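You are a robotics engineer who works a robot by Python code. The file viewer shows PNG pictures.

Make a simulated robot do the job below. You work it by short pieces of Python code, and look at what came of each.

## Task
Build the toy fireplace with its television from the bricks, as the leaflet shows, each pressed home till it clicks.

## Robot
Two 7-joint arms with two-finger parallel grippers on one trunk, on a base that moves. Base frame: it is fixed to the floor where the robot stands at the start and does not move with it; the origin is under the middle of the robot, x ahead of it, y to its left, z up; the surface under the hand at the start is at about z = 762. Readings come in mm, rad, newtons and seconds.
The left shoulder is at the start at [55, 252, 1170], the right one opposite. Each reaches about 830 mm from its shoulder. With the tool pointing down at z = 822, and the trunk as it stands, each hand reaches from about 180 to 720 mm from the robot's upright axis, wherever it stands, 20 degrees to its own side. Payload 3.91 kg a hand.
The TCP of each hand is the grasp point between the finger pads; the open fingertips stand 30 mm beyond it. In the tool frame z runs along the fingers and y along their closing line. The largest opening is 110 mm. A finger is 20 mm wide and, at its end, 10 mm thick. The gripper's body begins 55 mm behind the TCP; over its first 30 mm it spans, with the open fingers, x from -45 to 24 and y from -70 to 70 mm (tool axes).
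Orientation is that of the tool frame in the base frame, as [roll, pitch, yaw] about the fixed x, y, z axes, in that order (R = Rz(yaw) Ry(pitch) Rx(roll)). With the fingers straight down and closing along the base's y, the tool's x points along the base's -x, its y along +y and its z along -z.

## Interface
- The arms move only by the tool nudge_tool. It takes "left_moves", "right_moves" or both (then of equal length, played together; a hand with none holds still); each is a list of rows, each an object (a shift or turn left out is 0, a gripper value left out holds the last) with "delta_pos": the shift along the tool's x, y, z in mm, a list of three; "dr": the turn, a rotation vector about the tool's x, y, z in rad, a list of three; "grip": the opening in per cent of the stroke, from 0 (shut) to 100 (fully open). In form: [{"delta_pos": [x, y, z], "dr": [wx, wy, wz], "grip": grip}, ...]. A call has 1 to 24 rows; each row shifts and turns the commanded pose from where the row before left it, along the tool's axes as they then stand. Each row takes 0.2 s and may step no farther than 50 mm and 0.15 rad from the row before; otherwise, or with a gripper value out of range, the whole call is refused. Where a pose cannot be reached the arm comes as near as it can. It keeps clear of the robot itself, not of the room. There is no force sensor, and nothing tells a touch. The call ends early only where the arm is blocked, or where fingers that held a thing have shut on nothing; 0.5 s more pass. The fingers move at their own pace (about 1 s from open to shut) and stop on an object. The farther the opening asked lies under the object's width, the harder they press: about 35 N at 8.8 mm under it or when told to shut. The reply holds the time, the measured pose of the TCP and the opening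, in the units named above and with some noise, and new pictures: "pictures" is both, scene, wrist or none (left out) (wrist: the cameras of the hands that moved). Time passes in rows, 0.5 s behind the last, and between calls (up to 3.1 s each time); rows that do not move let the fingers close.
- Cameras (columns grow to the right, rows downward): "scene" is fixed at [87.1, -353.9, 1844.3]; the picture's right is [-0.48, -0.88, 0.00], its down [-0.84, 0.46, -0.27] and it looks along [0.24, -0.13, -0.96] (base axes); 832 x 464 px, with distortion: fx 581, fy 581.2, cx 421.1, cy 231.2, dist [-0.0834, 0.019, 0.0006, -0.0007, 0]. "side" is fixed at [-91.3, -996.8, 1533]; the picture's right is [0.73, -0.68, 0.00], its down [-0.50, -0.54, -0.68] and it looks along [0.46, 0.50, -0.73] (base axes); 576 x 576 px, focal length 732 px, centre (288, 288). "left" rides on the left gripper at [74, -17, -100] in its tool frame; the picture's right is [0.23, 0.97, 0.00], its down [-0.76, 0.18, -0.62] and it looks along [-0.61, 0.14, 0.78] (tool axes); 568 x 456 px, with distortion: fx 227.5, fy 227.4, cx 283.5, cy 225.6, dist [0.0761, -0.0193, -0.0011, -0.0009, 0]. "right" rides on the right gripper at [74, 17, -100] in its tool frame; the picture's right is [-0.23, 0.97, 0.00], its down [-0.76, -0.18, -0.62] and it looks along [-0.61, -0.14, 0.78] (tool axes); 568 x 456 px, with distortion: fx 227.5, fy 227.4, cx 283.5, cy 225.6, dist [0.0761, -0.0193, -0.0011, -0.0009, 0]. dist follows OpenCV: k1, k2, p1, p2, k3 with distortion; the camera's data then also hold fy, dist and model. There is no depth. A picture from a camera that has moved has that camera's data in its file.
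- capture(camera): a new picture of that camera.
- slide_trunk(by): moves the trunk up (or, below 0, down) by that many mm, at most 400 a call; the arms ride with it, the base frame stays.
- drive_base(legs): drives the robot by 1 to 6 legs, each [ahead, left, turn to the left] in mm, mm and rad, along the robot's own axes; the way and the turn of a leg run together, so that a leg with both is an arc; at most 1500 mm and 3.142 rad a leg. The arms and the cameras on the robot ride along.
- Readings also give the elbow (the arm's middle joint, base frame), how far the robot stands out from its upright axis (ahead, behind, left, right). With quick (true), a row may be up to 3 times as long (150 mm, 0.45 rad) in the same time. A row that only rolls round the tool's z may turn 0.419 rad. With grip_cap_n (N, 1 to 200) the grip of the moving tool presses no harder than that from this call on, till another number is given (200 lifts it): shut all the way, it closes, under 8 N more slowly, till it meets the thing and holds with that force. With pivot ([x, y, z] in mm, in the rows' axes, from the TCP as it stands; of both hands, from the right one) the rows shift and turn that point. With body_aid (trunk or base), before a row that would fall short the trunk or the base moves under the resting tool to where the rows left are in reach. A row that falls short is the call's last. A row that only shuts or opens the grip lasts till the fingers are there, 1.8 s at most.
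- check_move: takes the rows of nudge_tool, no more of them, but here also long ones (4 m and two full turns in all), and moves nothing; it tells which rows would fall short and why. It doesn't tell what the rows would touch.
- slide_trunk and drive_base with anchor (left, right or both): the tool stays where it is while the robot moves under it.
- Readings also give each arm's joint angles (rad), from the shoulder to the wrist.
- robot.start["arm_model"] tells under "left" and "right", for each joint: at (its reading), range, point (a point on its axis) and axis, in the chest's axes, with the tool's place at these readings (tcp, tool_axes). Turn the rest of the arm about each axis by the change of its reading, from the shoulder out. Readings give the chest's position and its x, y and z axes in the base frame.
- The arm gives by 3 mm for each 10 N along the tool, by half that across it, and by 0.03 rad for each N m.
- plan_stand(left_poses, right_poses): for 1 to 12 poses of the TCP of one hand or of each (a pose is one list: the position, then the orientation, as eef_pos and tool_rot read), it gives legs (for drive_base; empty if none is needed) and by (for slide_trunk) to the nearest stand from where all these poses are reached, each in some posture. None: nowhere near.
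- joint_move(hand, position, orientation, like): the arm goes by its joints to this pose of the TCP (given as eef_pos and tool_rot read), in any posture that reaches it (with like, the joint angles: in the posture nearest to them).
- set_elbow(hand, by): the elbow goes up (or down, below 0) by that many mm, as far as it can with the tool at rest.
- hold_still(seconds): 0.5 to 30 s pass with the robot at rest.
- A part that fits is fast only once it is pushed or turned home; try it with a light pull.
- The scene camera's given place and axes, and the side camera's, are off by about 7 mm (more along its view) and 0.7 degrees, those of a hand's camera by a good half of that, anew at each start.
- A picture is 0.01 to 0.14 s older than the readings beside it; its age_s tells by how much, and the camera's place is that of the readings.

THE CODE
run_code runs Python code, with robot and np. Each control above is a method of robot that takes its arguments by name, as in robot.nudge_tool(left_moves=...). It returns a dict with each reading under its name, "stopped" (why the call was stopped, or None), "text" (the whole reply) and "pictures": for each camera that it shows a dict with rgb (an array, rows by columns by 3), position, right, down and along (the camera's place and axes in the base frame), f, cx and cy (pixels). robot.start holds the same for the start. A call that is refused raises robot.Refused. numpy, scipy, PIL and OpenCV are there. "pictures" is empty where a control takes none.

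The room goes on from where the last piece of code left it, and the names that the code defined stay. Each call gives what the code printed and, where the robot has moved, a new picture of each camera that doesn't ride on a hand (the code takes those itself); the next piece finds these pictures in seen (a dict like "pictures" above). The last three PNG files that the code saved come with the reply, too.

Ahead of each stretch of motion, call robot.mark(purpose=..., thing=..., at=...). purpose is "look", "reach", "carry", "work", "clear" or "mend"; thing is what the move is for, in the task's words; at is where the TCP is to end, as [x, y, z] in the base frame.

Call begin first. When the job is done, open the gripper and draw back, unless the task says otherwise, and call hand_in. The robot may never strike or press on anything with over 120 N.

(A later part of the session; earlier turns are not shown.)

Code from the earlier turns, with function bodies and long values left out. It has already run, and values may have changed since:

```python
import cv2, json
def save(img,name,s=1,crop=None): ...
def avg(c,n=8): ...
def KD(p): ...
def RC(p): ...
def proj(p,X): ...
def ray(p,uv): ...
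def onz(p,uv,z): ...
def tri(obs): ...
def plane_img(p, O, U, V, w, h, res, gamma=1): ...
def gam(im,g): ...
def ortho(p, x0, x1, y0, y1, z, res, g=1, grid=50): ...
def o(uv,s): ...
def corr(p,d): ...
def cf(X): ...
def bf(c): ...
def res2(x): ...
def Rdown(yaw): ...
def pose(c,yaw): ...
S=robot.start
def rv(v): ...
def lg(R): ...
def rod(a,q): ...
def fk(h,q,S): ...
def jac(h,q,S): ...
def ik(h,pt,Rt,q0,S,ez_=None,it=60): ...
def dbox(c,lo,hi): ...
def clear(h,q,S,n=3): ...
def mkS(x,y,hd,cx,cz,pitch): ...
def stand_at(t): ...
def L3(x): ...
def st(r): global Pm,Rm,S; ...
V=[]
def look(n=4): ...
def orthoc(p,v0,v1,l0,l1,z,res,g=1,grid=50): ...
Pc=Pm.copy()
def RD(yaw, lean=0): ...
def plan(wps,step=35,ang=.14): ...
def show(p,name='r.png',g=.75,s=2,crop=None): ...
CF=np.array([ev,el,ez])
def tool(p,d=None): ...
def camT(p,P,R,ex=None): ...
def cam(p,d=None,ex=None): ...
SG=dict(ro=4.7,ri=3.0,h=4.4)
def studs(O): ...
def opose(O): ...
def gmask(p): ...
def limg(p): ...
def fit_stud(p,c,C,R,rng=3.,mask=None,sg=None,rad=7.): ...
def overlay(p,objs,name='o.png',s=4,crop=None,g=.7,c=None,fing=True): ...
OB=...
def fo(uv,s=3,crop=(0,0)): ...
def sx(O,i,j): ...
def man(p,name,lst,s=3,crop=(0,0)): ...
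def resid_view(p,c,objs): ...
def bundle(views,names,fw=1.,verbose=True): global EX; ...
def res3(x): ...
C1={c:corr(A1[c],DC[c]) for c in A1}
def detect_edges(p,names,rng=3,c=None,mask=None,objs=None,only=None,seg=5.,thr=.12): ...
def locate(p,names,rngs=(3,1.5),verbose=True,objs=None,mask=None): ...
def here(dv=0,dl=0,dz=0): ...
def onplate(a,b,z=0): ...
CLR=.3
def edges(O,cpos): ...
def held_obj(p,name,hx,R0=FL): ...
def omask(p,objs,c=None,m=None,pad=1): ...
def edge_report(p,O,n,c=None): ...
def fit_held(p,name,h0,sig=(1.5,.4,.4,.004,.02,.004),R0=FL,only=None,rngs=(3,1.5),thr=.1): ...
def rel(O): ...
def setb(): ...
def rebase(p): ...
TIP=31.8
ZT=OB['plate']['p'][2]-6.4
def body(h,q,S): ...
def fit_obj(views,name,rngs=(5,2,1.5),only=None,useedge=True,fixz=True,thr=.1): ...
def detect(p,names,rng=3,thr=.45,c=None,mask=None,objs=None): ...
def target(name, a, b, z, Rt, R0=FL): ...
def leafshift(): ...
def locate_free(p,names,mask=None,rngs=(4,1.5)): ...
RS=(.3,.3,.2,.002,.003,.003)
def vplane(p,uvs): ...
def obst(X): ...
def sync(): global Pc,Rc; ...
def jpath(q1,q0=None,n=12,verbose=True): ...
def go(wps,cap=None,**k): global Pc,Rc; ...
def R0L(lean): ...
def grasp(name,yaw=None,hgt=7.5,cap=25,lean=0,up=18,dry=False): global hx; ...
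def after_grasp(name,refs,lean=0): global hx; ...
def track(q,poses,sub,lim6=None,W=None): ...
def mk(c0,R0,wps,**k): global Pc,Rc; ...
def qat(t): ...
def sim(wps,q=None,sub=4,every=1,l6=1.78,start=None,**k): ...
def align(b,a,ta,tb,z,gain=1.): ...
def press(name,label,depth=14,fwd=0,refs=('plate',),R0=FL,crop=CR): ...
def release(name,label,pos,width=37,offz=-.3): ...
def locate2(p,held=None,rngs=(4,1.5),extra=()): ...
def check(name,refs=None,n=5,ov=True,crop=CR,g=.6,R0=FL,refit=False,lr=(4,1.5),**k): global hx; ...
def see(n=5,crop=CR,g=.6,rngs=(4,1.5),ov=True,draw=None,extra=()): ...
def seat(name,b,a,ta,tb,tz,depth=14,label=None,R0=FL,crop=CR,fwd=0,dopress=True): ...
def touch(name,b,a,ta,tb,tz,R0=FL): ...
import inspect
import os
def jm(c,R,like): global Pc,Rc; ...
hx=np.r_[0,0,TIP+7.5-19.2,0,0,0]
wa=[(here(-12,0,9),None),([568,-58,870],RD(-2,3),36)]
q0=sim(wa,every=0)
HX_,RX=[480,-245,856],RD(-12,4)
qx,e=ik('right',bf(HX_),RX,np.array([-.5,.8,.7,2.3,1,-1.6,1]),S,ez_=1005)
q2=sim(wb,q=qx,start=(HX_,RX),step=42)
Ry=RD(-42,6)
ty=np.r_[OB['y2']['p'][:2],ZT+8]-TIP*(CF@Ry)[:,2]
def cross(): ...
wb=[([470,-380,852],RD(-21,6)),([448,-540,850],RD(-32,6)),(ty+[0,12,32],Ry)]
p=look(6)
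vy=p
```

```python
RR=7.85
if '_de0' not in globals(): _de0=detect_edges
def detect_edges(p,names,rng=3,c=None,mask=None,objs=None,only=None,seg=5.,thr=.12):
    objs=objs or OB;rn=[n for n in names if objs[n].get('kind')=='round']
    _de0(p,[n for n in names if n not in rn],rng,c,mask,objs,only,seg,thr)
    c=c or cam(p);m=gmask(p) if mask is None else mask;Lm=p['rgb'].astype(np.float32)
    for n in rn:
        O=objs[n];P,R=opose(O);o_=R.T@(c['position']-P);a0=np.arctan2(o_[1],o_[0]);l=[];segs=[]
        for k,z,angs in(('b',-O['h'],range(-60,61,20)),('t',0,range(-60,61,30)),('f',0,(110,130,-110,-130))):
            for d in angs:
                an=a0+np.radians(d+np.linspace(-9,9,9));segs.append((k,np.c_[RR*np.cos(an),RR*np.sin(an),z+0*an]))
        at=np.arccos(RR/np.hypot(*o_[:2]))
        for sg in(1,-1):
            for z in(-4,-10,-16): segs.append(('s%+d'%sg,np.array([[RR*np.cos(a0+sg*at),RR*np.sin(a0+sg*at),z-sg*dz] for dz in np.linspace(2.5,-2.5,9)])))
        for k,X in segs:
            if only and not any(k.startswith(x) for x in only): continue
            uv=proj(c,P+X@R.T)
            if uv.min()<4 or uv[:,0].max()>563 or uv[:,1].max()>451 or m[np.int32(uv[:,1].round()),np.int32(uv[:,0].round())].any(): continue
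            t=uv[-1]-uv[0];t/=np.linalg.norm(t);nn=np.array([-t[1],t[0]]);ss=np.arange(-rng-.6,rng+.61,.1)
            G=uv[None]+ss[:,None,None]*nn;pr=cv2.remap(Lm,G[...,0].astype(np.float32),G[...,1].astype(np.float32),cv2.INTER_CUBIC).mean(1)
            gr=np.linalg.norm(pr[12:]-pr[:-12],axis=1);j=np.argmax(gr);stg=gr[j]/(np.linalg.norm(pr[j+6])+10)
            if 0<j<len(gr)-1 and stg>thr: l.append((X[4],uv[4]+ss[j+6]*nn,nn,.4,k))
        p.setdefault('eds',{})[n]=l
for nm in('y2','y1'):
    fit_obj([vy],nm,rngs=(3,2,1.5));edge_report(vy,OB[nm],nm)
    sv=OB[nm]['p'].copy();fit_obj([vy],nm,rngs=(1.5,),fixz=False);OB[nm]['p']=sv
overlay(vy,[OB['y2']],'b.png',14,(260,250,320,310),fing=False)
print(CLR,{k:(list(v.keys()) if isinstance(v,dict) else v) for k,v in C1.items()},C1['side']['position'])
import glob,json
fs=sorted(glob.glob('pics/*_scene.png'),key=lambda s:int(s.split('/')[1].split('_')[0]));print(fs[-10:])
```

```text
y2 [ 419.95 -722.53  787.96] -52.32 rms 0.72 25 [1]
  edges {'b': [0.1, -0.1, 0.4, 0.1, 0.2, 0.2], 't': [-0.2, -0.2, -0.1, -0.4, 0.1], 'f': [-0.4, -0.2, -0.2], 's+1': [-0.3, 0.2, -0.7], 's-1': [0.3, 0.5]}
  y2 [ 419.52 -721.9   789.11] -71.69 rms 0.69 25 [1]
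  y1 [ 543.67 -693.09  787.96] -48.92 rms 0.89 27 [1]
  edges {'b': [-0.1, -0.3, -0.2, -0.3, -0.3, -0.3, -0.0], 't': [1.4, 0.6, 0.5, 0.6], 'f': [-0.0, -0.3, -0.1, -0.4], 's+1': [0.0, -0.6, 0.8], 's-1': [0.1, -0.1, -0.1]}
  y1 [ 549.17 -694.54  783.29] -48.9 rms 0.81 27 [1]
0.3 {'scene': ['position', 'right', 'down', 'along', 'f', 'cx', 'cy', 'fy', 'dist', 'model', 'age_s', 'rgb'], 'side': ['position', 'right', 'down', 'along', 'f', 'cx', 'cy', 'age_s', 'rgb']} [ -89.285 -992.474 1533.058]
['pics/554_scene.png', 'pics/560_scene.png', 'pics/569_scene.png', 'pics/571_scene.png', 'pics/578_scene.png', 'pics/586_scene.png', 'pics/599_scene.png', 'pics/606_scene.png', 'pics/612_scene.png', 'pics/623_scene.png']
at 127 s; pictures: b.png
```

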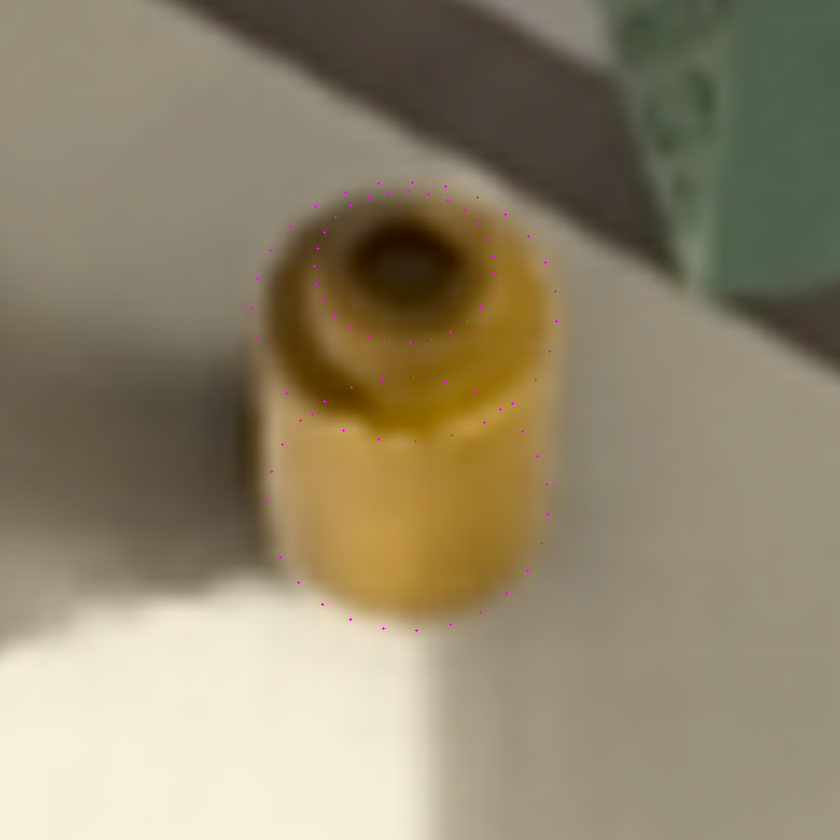

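```python
RR=7.7;OB['y1']['yaw']=OB['y2']['yaw']=0.
from PIL import Image
from scipy.optimize import minimize
def plate_shift(camn,old,new,arange=(-70,-8),brange=(-86,86)):
    A,B=np.meshgrid(np.arange(*arange,.8),np.arange(*brange,.8),indexing='ij');X=np.c_[A.ravel(),B.ravel(),0*A.ravel()+2];c=C1[camn]
    def samp(im,x):
        P,R=opose(dict(OB['plate'],p=OB['plate']['p']+[x[0],x[1],0],yaw=OB['plate']['yaw']+x[2]));uv=proj(c,bf(P+X@R.T)).astype(np.float32)
        s=np.log(cv2.remap(im.astype(np.float32),uv[:,0].reshape(A.shape),uv[:,1].reshape(A.shape),cv2.INTER_CUBIC).clip(0)+10);s=s-cv2.GaussianBlur(s,(0,0),8);return s/np.linalg.norm(s)
    r0=samp(old,[0,0,0]);f=lambda x:-(r0*samp(new,x)).sum()
    x0=min(((a_,b_,y_) for a_ in range(-10,11,2) for b_ in range(-10,11,2) for y_ in range(-6,7,2)),key=f)
    s=minimize(f,x0,method='Nelder-Mead',options=dict(initial_simplex=np.array(x0)+np.r_[np.zeros((1,3)),np.eye(3)]));print(camn,s.x.round(2),round(-s.fun,3));return s.x
new=avg('scene',4)['rgb']
for f_ in('pics/578_scene.png','pics/612_scene.png'): x=plate_shift('scene',np.array(Image.open(f_))[...,:3],new)
x2=plate_shift('side',np.array(Image.open('pics/560_side.png'))[...,:3],avg('side',4)['rgb'])
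```

```text
scene [-5.41 -4.81  0.65] 0.831
scene [-5.29 -5.    0.61] 0.74
side [-5.29 -4.68  0.87] 0.846
at 127 s; pictures: none, as the robot has not moved
```

```python
OB['plate']['p']=OB['plate']['p']+[-5.33,-4.8,0];OB['plate']['yaw']+=.72;setb()
OFF=tool(vy)[0]-cf(Pc);print(OFF)
w=grasp('y2',yaw=-42,hgt=7.8,lean=6,dry=True);sim(w,every=0)
robot.mark(purpose='reach',thing='yellow round 1x1 brick',at=L3(bf(w[1][0])))
grasp('y2',yaw=-42,hgt=7.8,lean=6,cap=25,up=20)
p=look(6);P,R=tool(p);hx[:3]=R.T@(OB['y2']['p']-P);print('expect',hx.round(2),'tip',(P+R[:,2]*TIP)[2]-ZT);hx[1]=.1
RY=R0L(6);CY=(230,225,330,315)
hx=fit_held(p,'y2',hx,sig=(1,.5,.4,.004,.005,.004),R0=RY,rngs=(4,2,1.5));overlay(p,[held_obj(p,'y2',hx,RY)],'a.png',12,CY)
```

```text
[1.996 0.179 0.518]
rows 7 max elbow 1058 [(36, ('rcab', 'grip')), (76, ('leaf', 'grip')), (159, ('cab', 'wrist')), (202, ('hd2', 'fore'))]
t 128.9 stop None tcp [ 416.  -721.7  808.3] yaw -41.9 z [ 0.076 -0.07  -0.995] w 14.4 elbow [ 172. -508. 1047.] q [-0.72  0.55  1.32  1.2   1.21 -1.34  0.12] fk- [ 0.1  2.1 -0.4] chest [40.7, -31.9, 1176.9] [(37, 'rcab', 'grip'), (76, 'leaf', 'grip')]
   meas-cmd [ 0.1 -0.9  0.6] [-0.   2.3  3.5]
expect [-1.33  2.06 20.59  0.    0.    0.  ] tip 7.912254955718595
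  held [-1.54  0.06 20.59] [-0.3 -0.8  0. ] sd [0.22 0.2  0.39] [3.9 4.6 4. ] studs []
  edges {'b': [0.0, -0.1, 0.0, -0.1, -0.1], 't': [-0.2, 0.2, 0.1]}
at 129 s; pictures: scene, side, a.png
```

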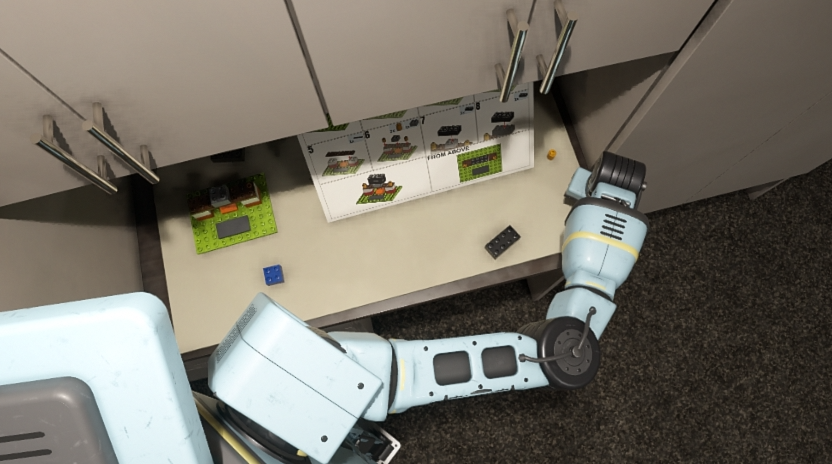

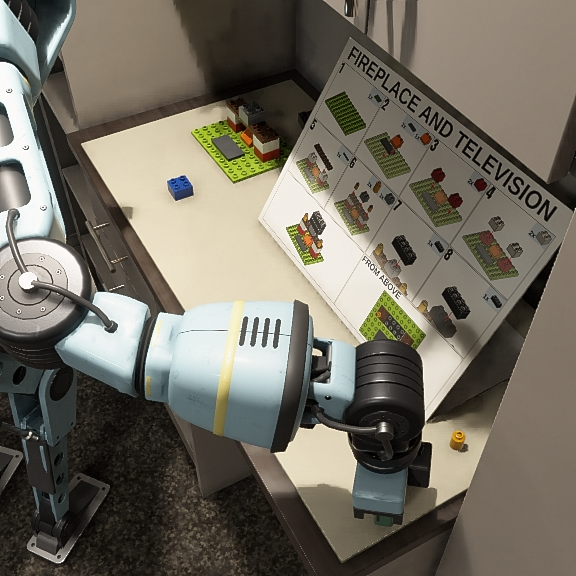

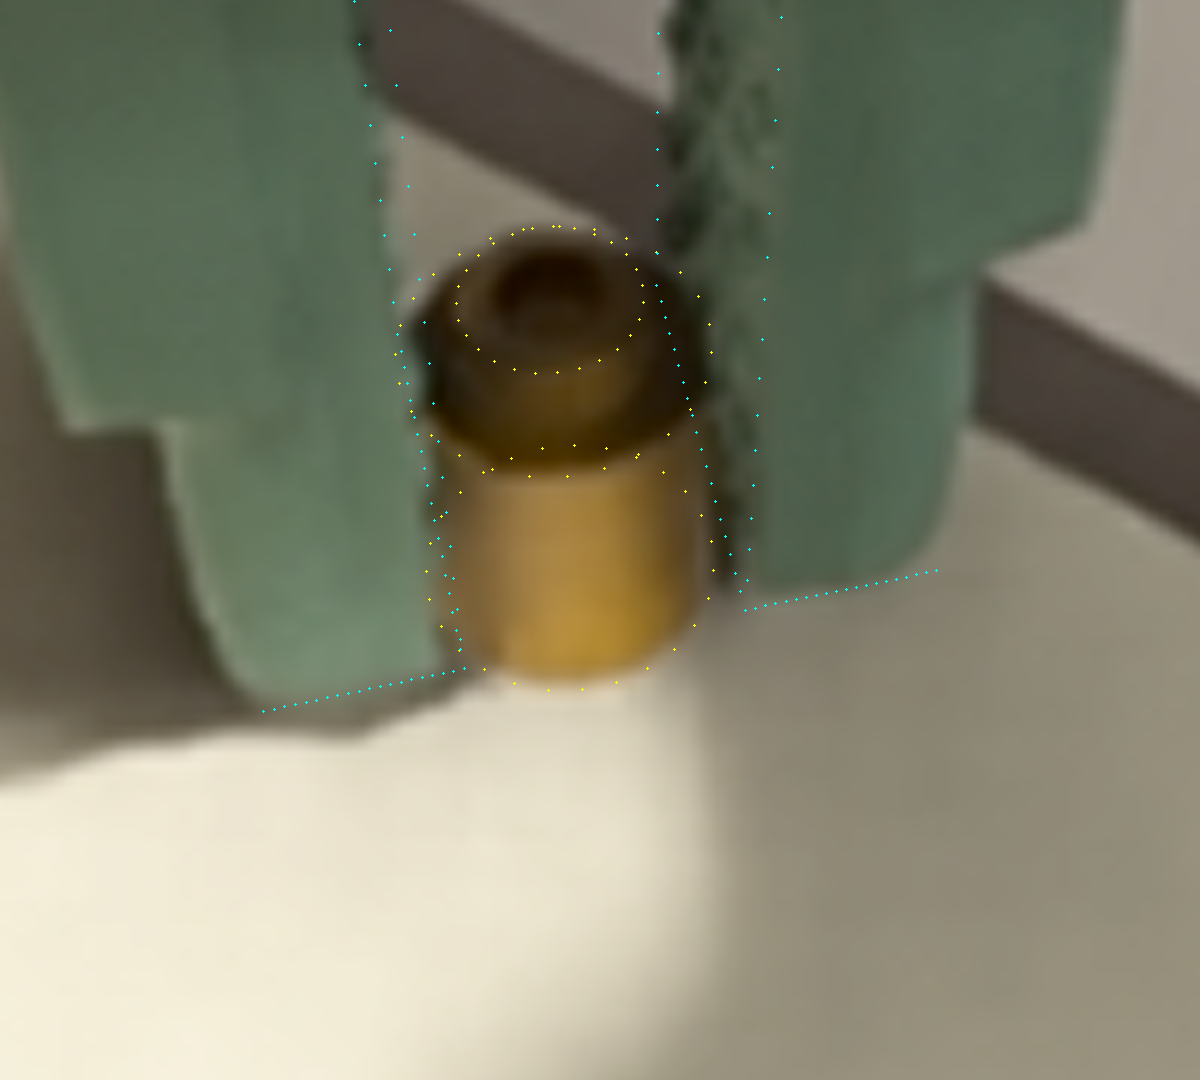

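```python
vy2=p
def lines(p,file):
    c=cam(p);im=cv2.resize(gam(p['rgb'],.7),None,fx=3,fy=3,interpolation=cv2.INTER_CUBIC)
    for a_,b_,col in(([480,-771,600],[480,-771,900],(255,0,0)),([480,-768,762],[800,-768,762],(255,0,0)),([527,-655,775],[676,-655,1036],(0,0,255)),([527,-655,775],[527,-231,775],(0,0,255))):
        for u in proj(c,np.linspace(a_,b_,120)):
            if u[0]>-100: cv2.circle(im,tuple(np.int32((u+.5)*3).tolist()),1,col,-1)
    save(im[::-1,::-1][400:1100,0:1300],file)
lines(vy,'b.png');lines(vy2,'c.png')
OFF=np.array([.5,-.6,.6]);Rt=RD(0.7,6);t=target('y2',8,56,44.8+9,Rt,RY);print(t)
w1=[(here(0,4,22),None),([445,-560,848],RD(-30,6)),([470,-380,850],RD(-20,6)),([482,-245,852],RD(-12,5))]
w2=[([505,-160,860],RD(-6,5)),([548,-70,874],RD(-2,6)),(t+[-16,-14,10],Rt),(t,None,None,12),(t,None),(t,None)]
q=sim(w1+w2,step=44,every=2)
```

```text
[599.892   4.34  867.875]
[ 416. -717.  830.] el [ 163. -511. 1057.] [-0.76  0.54  1.36  1.26  1.23 -1.37  0.15] 0.0 [(38, 'rcab', 'grip'), (87, 'leaf', 'grip')]
[ 430. -638.  839.] el [ 133. -503. 1054.] [-0.77  0.45  1.33  1.61  1.19 -1.42  0.31] 0.0 [(73, 'rcab', 'grip'), (81, 'leaf', 'grip')]
[ 445. -560.  848.] el [ 124. -498. 1051.] [-0.77  0.42  1.28  1.89  1.15 -1.47  0.45] 0.0 [(76, 'leaf', 'grip'), (129, 'rcab', 'grip')]
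[ 455. -488.  849.] el [ 129. -497. 1043.] [-0.75  0.43  1.2   2.09  1.09 -1.51  0.6 ] 0.0 [(71, 'leaf', 'grip'), (134, 'cab', 'wrist')]
[ 465. -416.  850.] el [ 151. -498. 1032.] [-0.7   0.49  1.09  2.25  1.03 -1.56  0.76] 0.0 [(65, 'leaf', 'grip'), (131, 'cab', 'wrist')]
[ 473. -346.  850.] el [ 191. -499. 1020.] [-0.62  0.59  0.95  2.37  0.97 -1.62  0.94] 0.0 [(62, 'leaf', 'grip'), (129, 'cab', 'wrist')]
[ 479. -279.  852.] el [ 248. -495. 1009.] [-0.5   0.74  0.76  2.43  0.94 -1.69  1.12] 0.0 [(60, 'leaf', 'grip'), (127, 'cab', 'wrist')]
[ 490. -217.  855.] el [ 318. -478. 1006.] [-0.3   0.91  0.51  2.43  0.94 -1.72  1.28] 0.0 [(61, 'leaf', 'grip'), (124, 'cab', 'wrist')]
[ 505. -160.  860.] el [ 387. -447. 1011.] [ 0.02  1.06  0.18  2.38  0.98 -1.73  1.41] 0.0 [(58, 'leaf', 'grip'), (118, 'cab', 'wrist')]
[ 534. -100.  869.] el [ 442. -394. 1005.] [ 0.49  1.06 -0.23  2.26  1.   -1.78  1.45] 0.0 [(58, 'leaf', 'grip'), (109, 'cab', 'wrist')]
[566. -40. 876.] el [ 485. -337. 1010.] [ 0.9   1.   -0.58  2.08  1.02 -1.78  1.45] 0.0 [(63, 'leaf', 'fore'), (103, 'cab', 'wrist')]
[592.  -3. 873.] el [ 500. -298. 1008.] [ 1.05  0.92 -0.7   1.93  1.   -1.77  1.39] 0.0 [(43, 'leaf', 'fore'), (69, 'lwall', 'grip')]
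[600.   4. 868.] el [ 502. -290. 1005.] [ 1.07  0.89 -0.71  1.88  0.98 -1.76  1.36] 0.0 [(38, 'leaf', 'fore'), (62, 'lwall', 'grip')]
[600.   4. 868.] el [ 502. -290. 1005.] [ 1.07  0.89 -0.71  1.88  0.98 -1.76  1.36] 0.0 [(38, 'leaf', 'fore'), (62, 'lwall', 'grip')]
rows 26 max elbow 1057 [(38, ('leaf', 'fore')), (38, ('rcab', 'grip')), (50, ('leaf', 'grip')), (62, ('lwall', 'grip'))]
at 129 s; pictures: b.png, c.png
```

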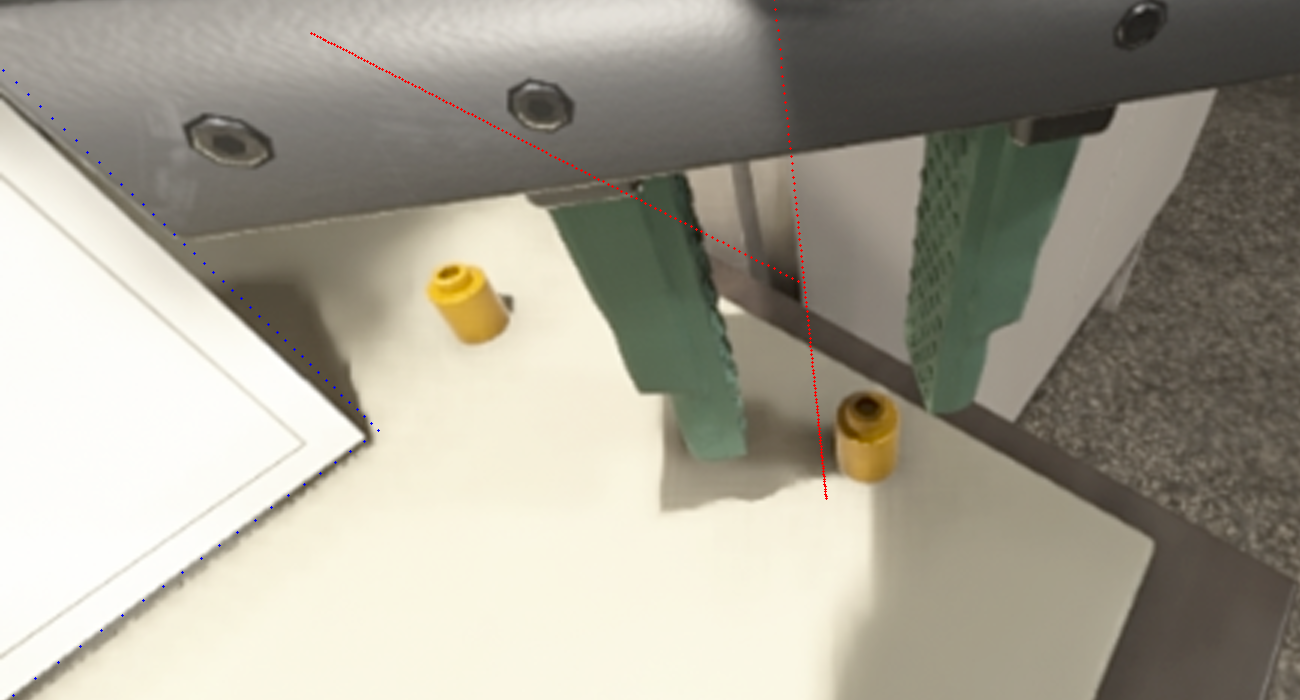

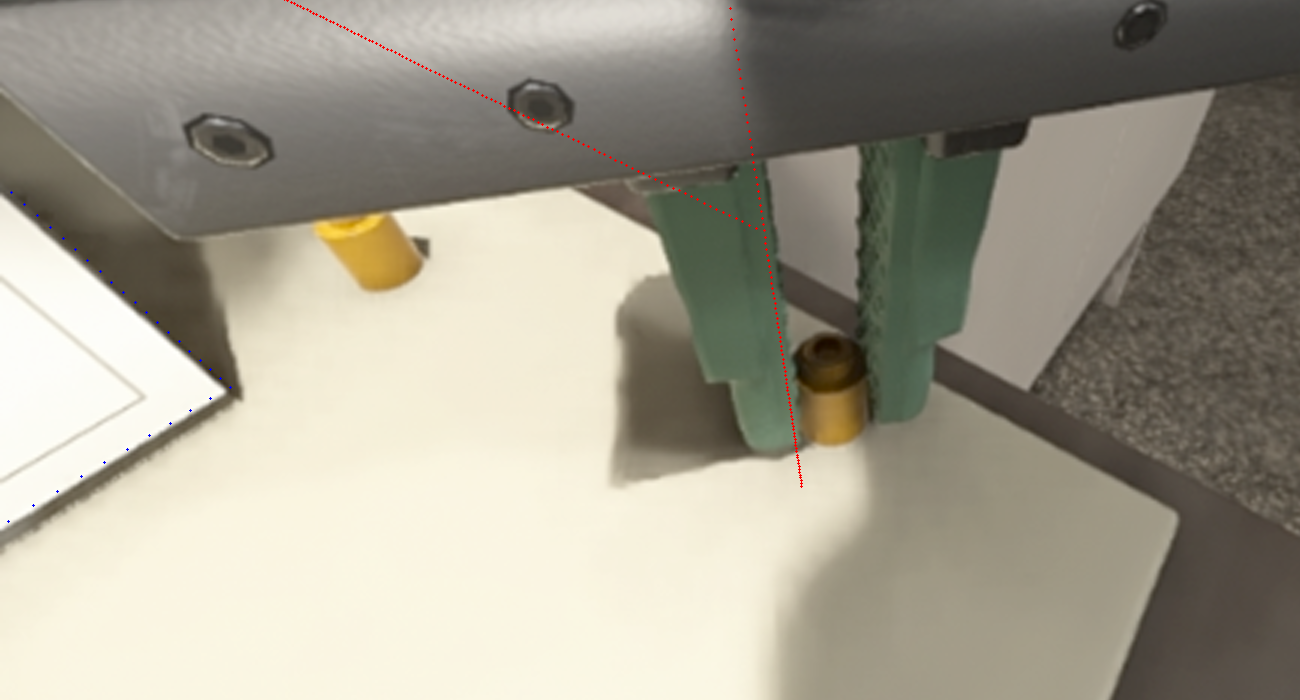

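```python
def inbound(lean): return [([445,-565,848],RD(-30,lean)),([470,-385,850],RD(-20,6)),([482,-245,852],RD(-12,5)),([505,-158,860],RD(-6,5))]
w=[(here(0,6,22),None)]+inbound(6)+[([542,-72,872],RD(-2,6)),(t+[-20,-8,10],Rt),(t,None,None,12),(t,None),(t,None)]
sim(w,step=48,every=0)
robot.mark(purpose='carry',thing='yellow round 1x1 brick (left candle)',at=L3(bf(t+[0,0,-9])))
go(w,cap=200,step=48);b,a=check('y2',R0=RY,refit=True,lr=(6,2,1.5),crop=(190,150,490,400));leafshift()
overlay(V[-1],[held_obj(V[-1],'y2',hx,RY),dict(OB['brown'],col=(0,255,255))],'b.png',12,CY,fing=False)
```

```text
rows 22 max elbow 1057 [(37, ('leaf', 'fore')), (40, ('rcab', 'grip')), (47, ('leaf', 'grip')), (62, ('lwall', 'grip'))]
t 133.8 stop None tcp [601.8   4.6 868.5] yaw 0.5 z [ 0.107  0.    -0.994] w 14.5 elbow [ 496. -287.  996.] q [ 1.03  0.86 -0.65  1.87  0.95 -1.8   1.34] fk- [-1.4  1.  -0. ] chest [40.7, -32.0, 1177.0] [(41, 'leaf', 'fore'), (61, 'lwall', 'grip')]
   meas-cmd [1.9 0.2 0.6] [-0.6 -2.3 -4.1]
  located tcp [600.24   5.25 868.23] yaw 0.33 z [ 0.103 -0.001 -0.995] d [-1.58  0.68 -0.27] [-1.1  4.1 -2.4] n {'plate': 28, 'brown': 3, 'grey': 4} rms 0.68 true-cmd [0.35 0.91 0.36] [-1.7  1.8 -6.5]
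  held [-1.4   0.02 20.6 ] [-0.5  0.1  0.1] sd [0.13 0.12 0.19] [2.  2.9 3. ] studs [[-0.2, 0.2]]
  edges {'b': [0.2, 0.2, -0.0, 0.2, 0.1, 0.1], 't': [-0.4, -0.0, -0.1], 'f': [0.0], 's+1': [-0.2]}
  bottom centre on plate [ 7.65 57.39 53.53] rot deg [-0.06  0.11 -0.4 ]
  leaflet shift [(0, 0, 0.996), (0, 0, 0.997), (0, 0, 0.998)]
at 134 s; pictures: scene, side, a.png, b.png
```

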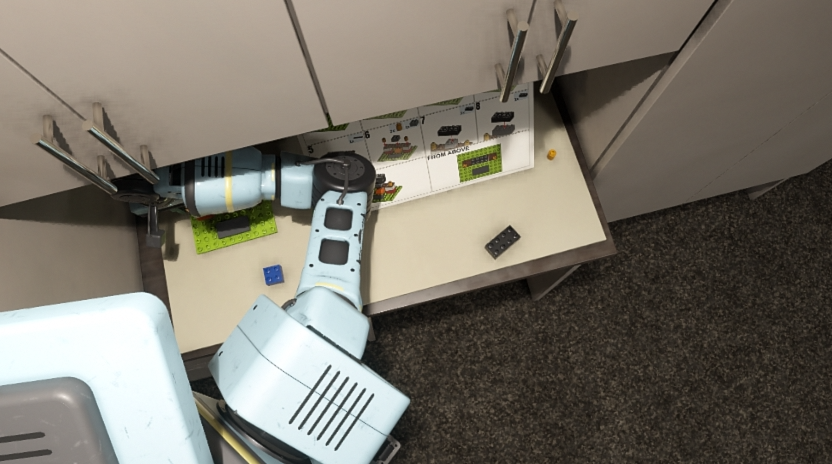

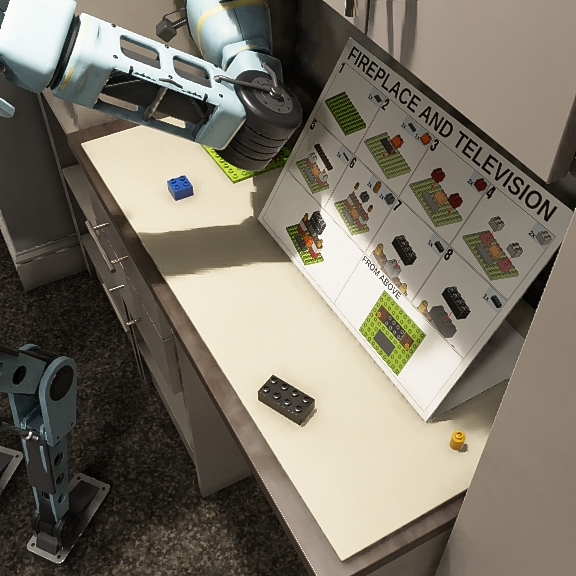

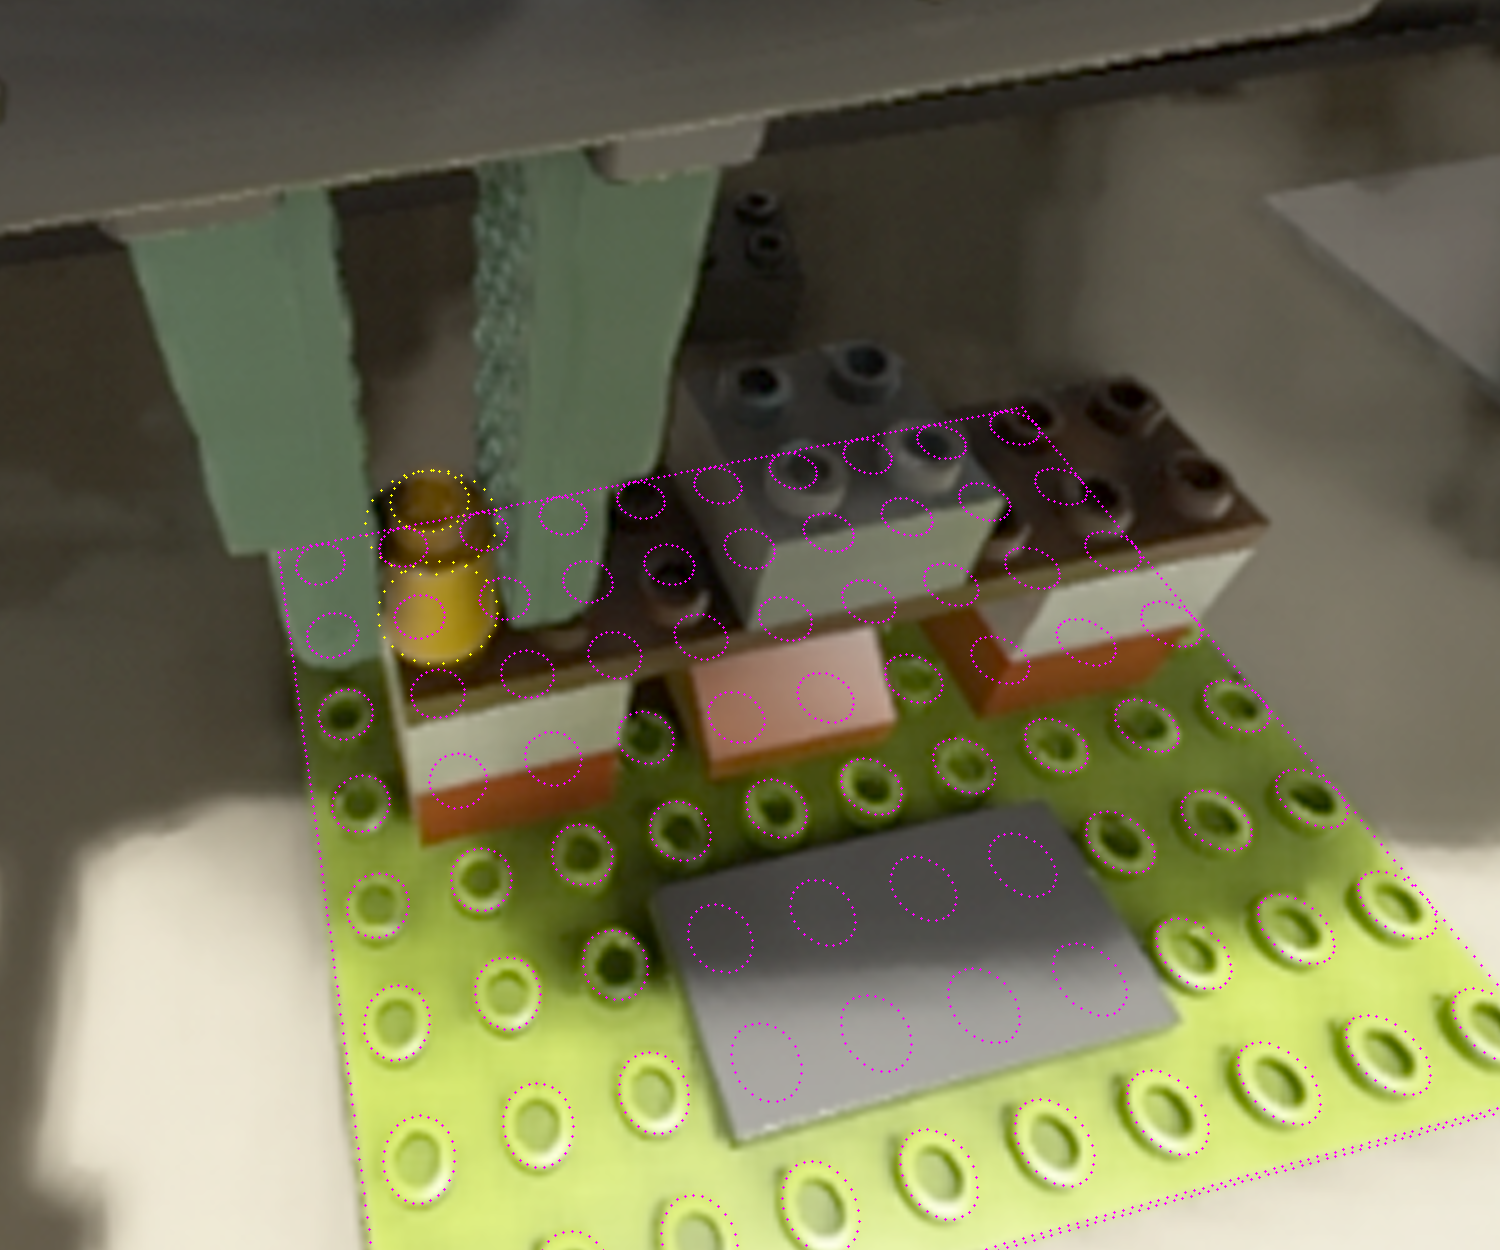

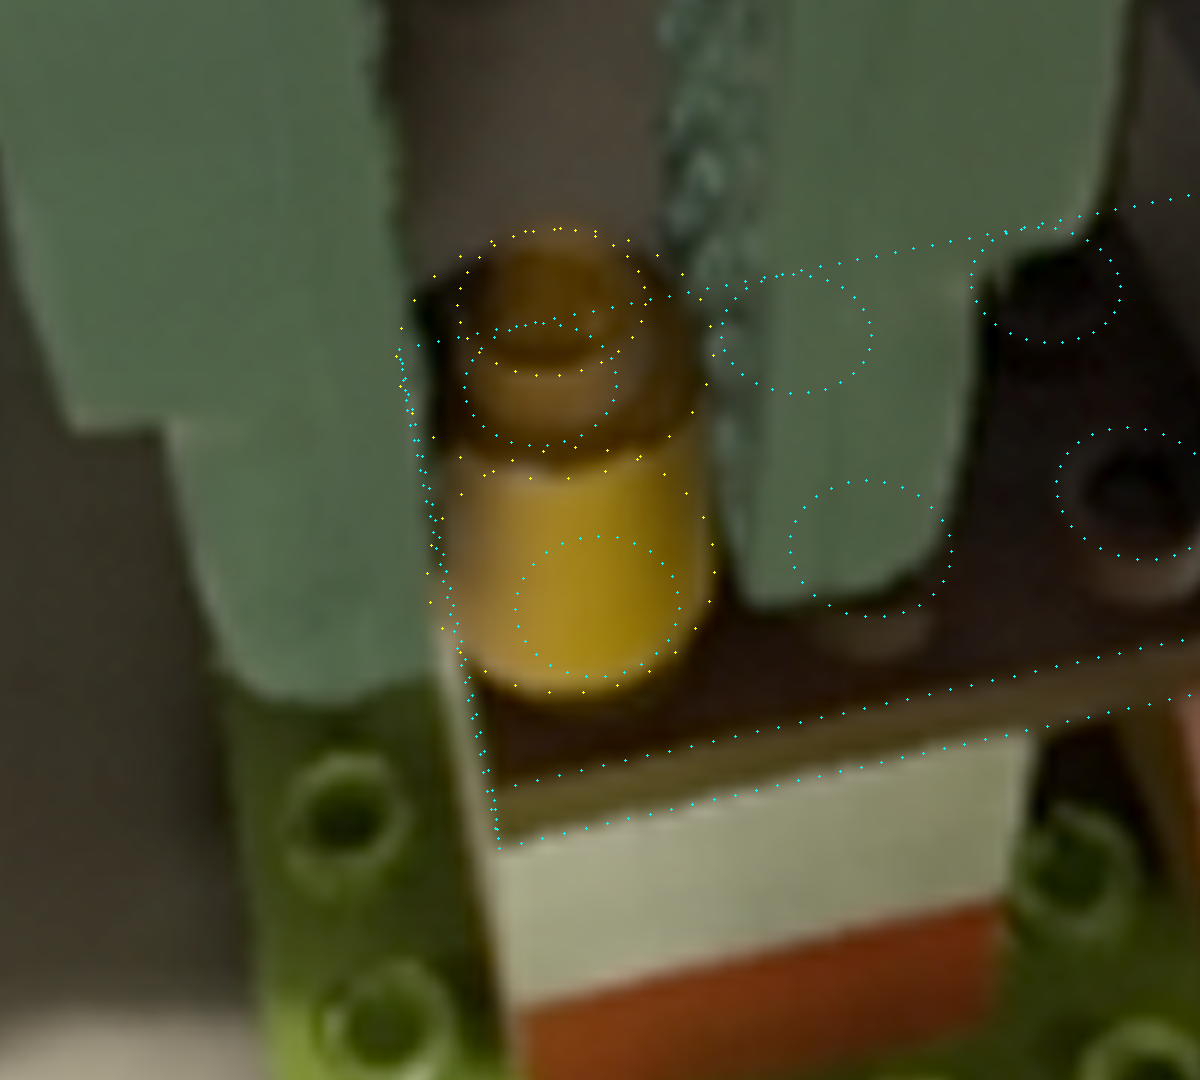

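```python
go([align(b,a*0,8,56,44.8+5.9,.9)]);b,a=check('y2',R0=RY,ov=False)
if max(abs(b[0]-8),abs(b[1]-56))<1.2: b,a=touch('y2',b,a*0,8,56,44.8,RY)
overlay(V[-1],[held_obj(V[-1],'y2',hx,RY)],'b.png',12,CY,fing=False)
```

```text
t 134.5 stop None tcp [601.4   2.2 865.7] yaw 0.5 z [ 0.107  0.    -0.994] w 14.5 elbow [ 498. -287.  994.] q [ 1.03  0.86 -0.65  1.87  0.94 -1.79  1.34] fk- [-0.1  1.5 -1.2] chest [40.7, -31.9, 1177.0] [(39, 'leaf', 'fore'), (62, 'lwall', 'grip')]
   meas-cmd [ 1.1 -0.9  0.7] [-0.6 -2.3 -4.1]
  located tcp [601.54   3.93 865.06] yaw 0.29 z [ 0.103 -0.002 -0.995] d [ 0.18  1.74 -0.64] [-2.   4.1 -3.1] n {'plate': 30, 'brown': 5, 'grey': 4} rms 0.77 true-cmd [1.31 0.84 0.02] [-2.6  1.8 -7.1]
  bottom centre on plate [ 8.92 56.02 50.36] rot deg [-0.12  0.11 -0.43]
t 135.3 stop None tcp [600.4   4.6 862.9] yaw 0.5 z [ 0.109  0.    -0.994] w 14.5 elbow [ 496. -289.  993.] q [ 1.02  0.86 -0.65  1.87  0.94 -1.79  1.34] fk- [-0.6 -0.2  0.2] chest [40.7, -32.0, 1177.1] [(39, 'leaf', 'fore'), (62, 'lwall', 'grip')]
   meas-cmd [0.9 1.6 0.9] [-0.5 -4.3 -4.1]
  located tcp [600.14   4.02 863.34] yaw 0.26 z [ 0.104 -0.002 -0.995] d [-0.23 -0.61  0.44] [-1.7  4.7 -3.7] n {'plate': 28, 'brown': 5, 'grey': 4} rms 0.79 true-cmd [0.65 0.94 1.36] [-2.3  0.4 -7.7]
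  bottom centre on plate [ 7.58 56.13 48.64] rot deg [-0.1   0.03 -0.47]
at 135 s; pictures: scene, side, b.png
```

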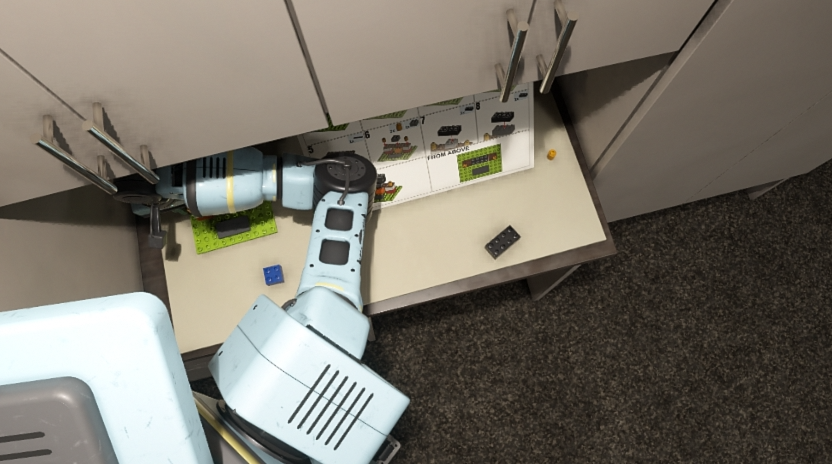

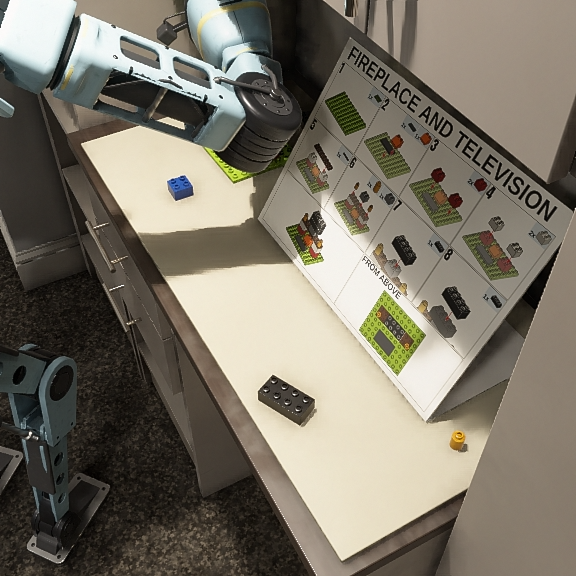

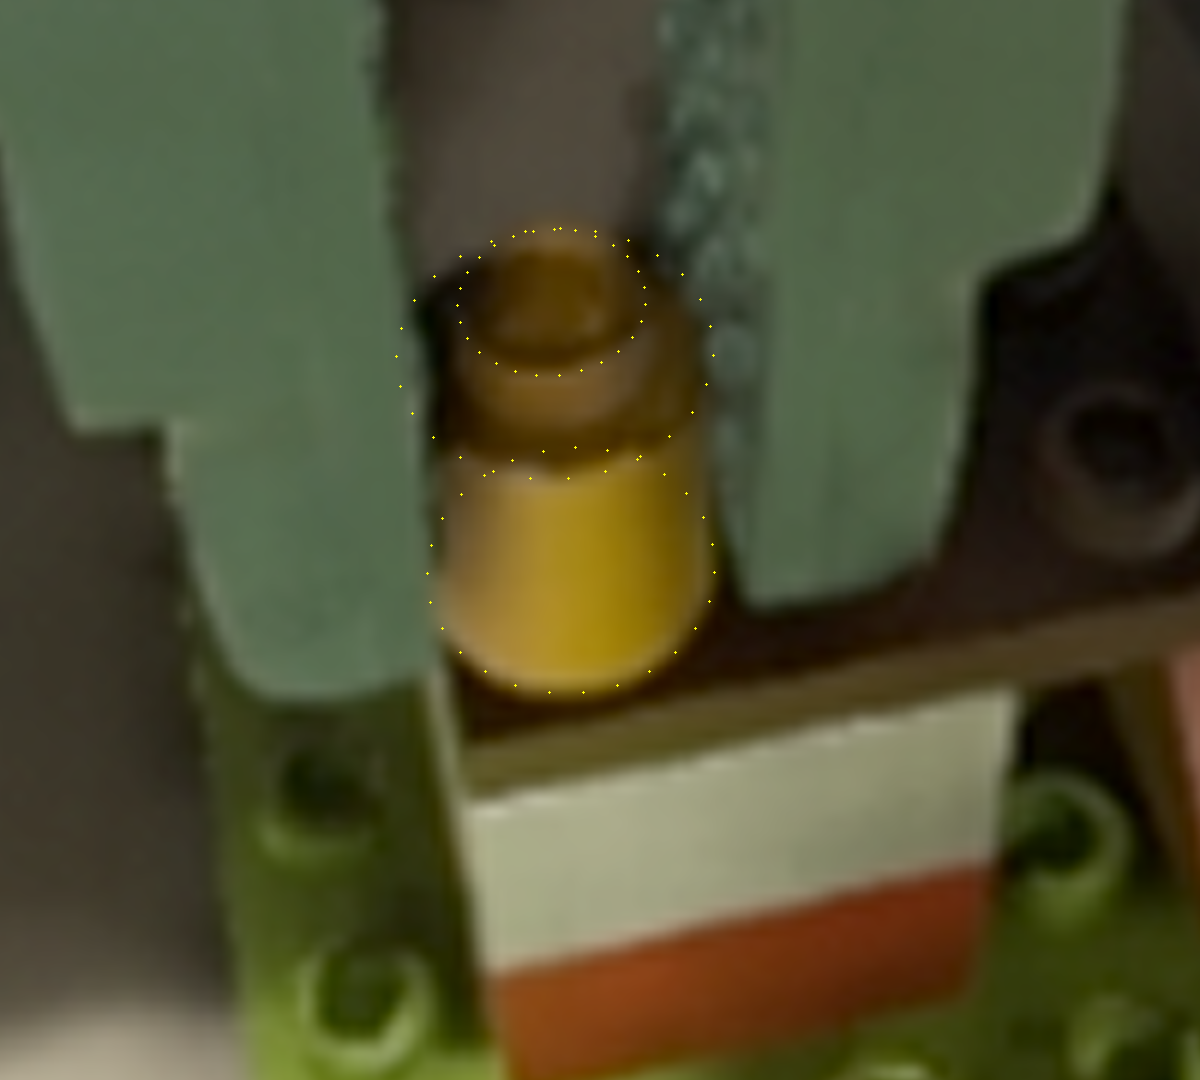

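```python
b,a=press('y2','yellow round 1x1 brick (left candle)',10.5,fwd=.7,R0=RY,crop=CY)
```

```text
t 136.1 stop None tcp [600.8   4.1 858.3] yaw 0.4 z [ 0.109  0.001 -0.994] w 14.5 elbow [ 497. -290.  993.] q [ 1.02  0.86 -0.65  1.86  0.93 -1.78  1.34] fk- [ 0.3 -0.6  0.5] chest [40.1, -32.6, 1177.0] [(38, 'leaf', 'fore'), (63, 'lwall', 'grip')]
   meas-cmd [0.6 1.  6.8] [ 0.6 -4.3 -4.9]
  located tcp [600.48   3.91 859.27] yaw 0.17 z [ 0.106  0.    -0.994] d [-0.32 -0.2   0.97] [-0.8  2.4 -4.3] n {'plate': 26, 'brown': 4, 'grey': 4} rms 0.75 true-cmd [0.29 0.84 7.79] [-0.1 -1.8 -9.2]
  bottom centre on plate [ 8.01 56.1  44.58] rot deg [ 0.02 -0.1  -0.55]
  held [-1.25  0.07 20.16] [-2.6  1.4  0.1] sd [0.42 0.15 0.78] [8.3 9.8 3. ] studs [[-0.1, -0.1]]
  edges {'b': [0.2, 0.0, -0.1, -0.0, 0.0, 0.1], 't': [-0.2, 0.2, 0.1], 'f': [1.3]}
  bottom centre on plate [ 7.79 56.19 45.  ] rot deg [ 0.14 -0.03 -0.54]
at 136 s; pictures: scene, side, a.png
```

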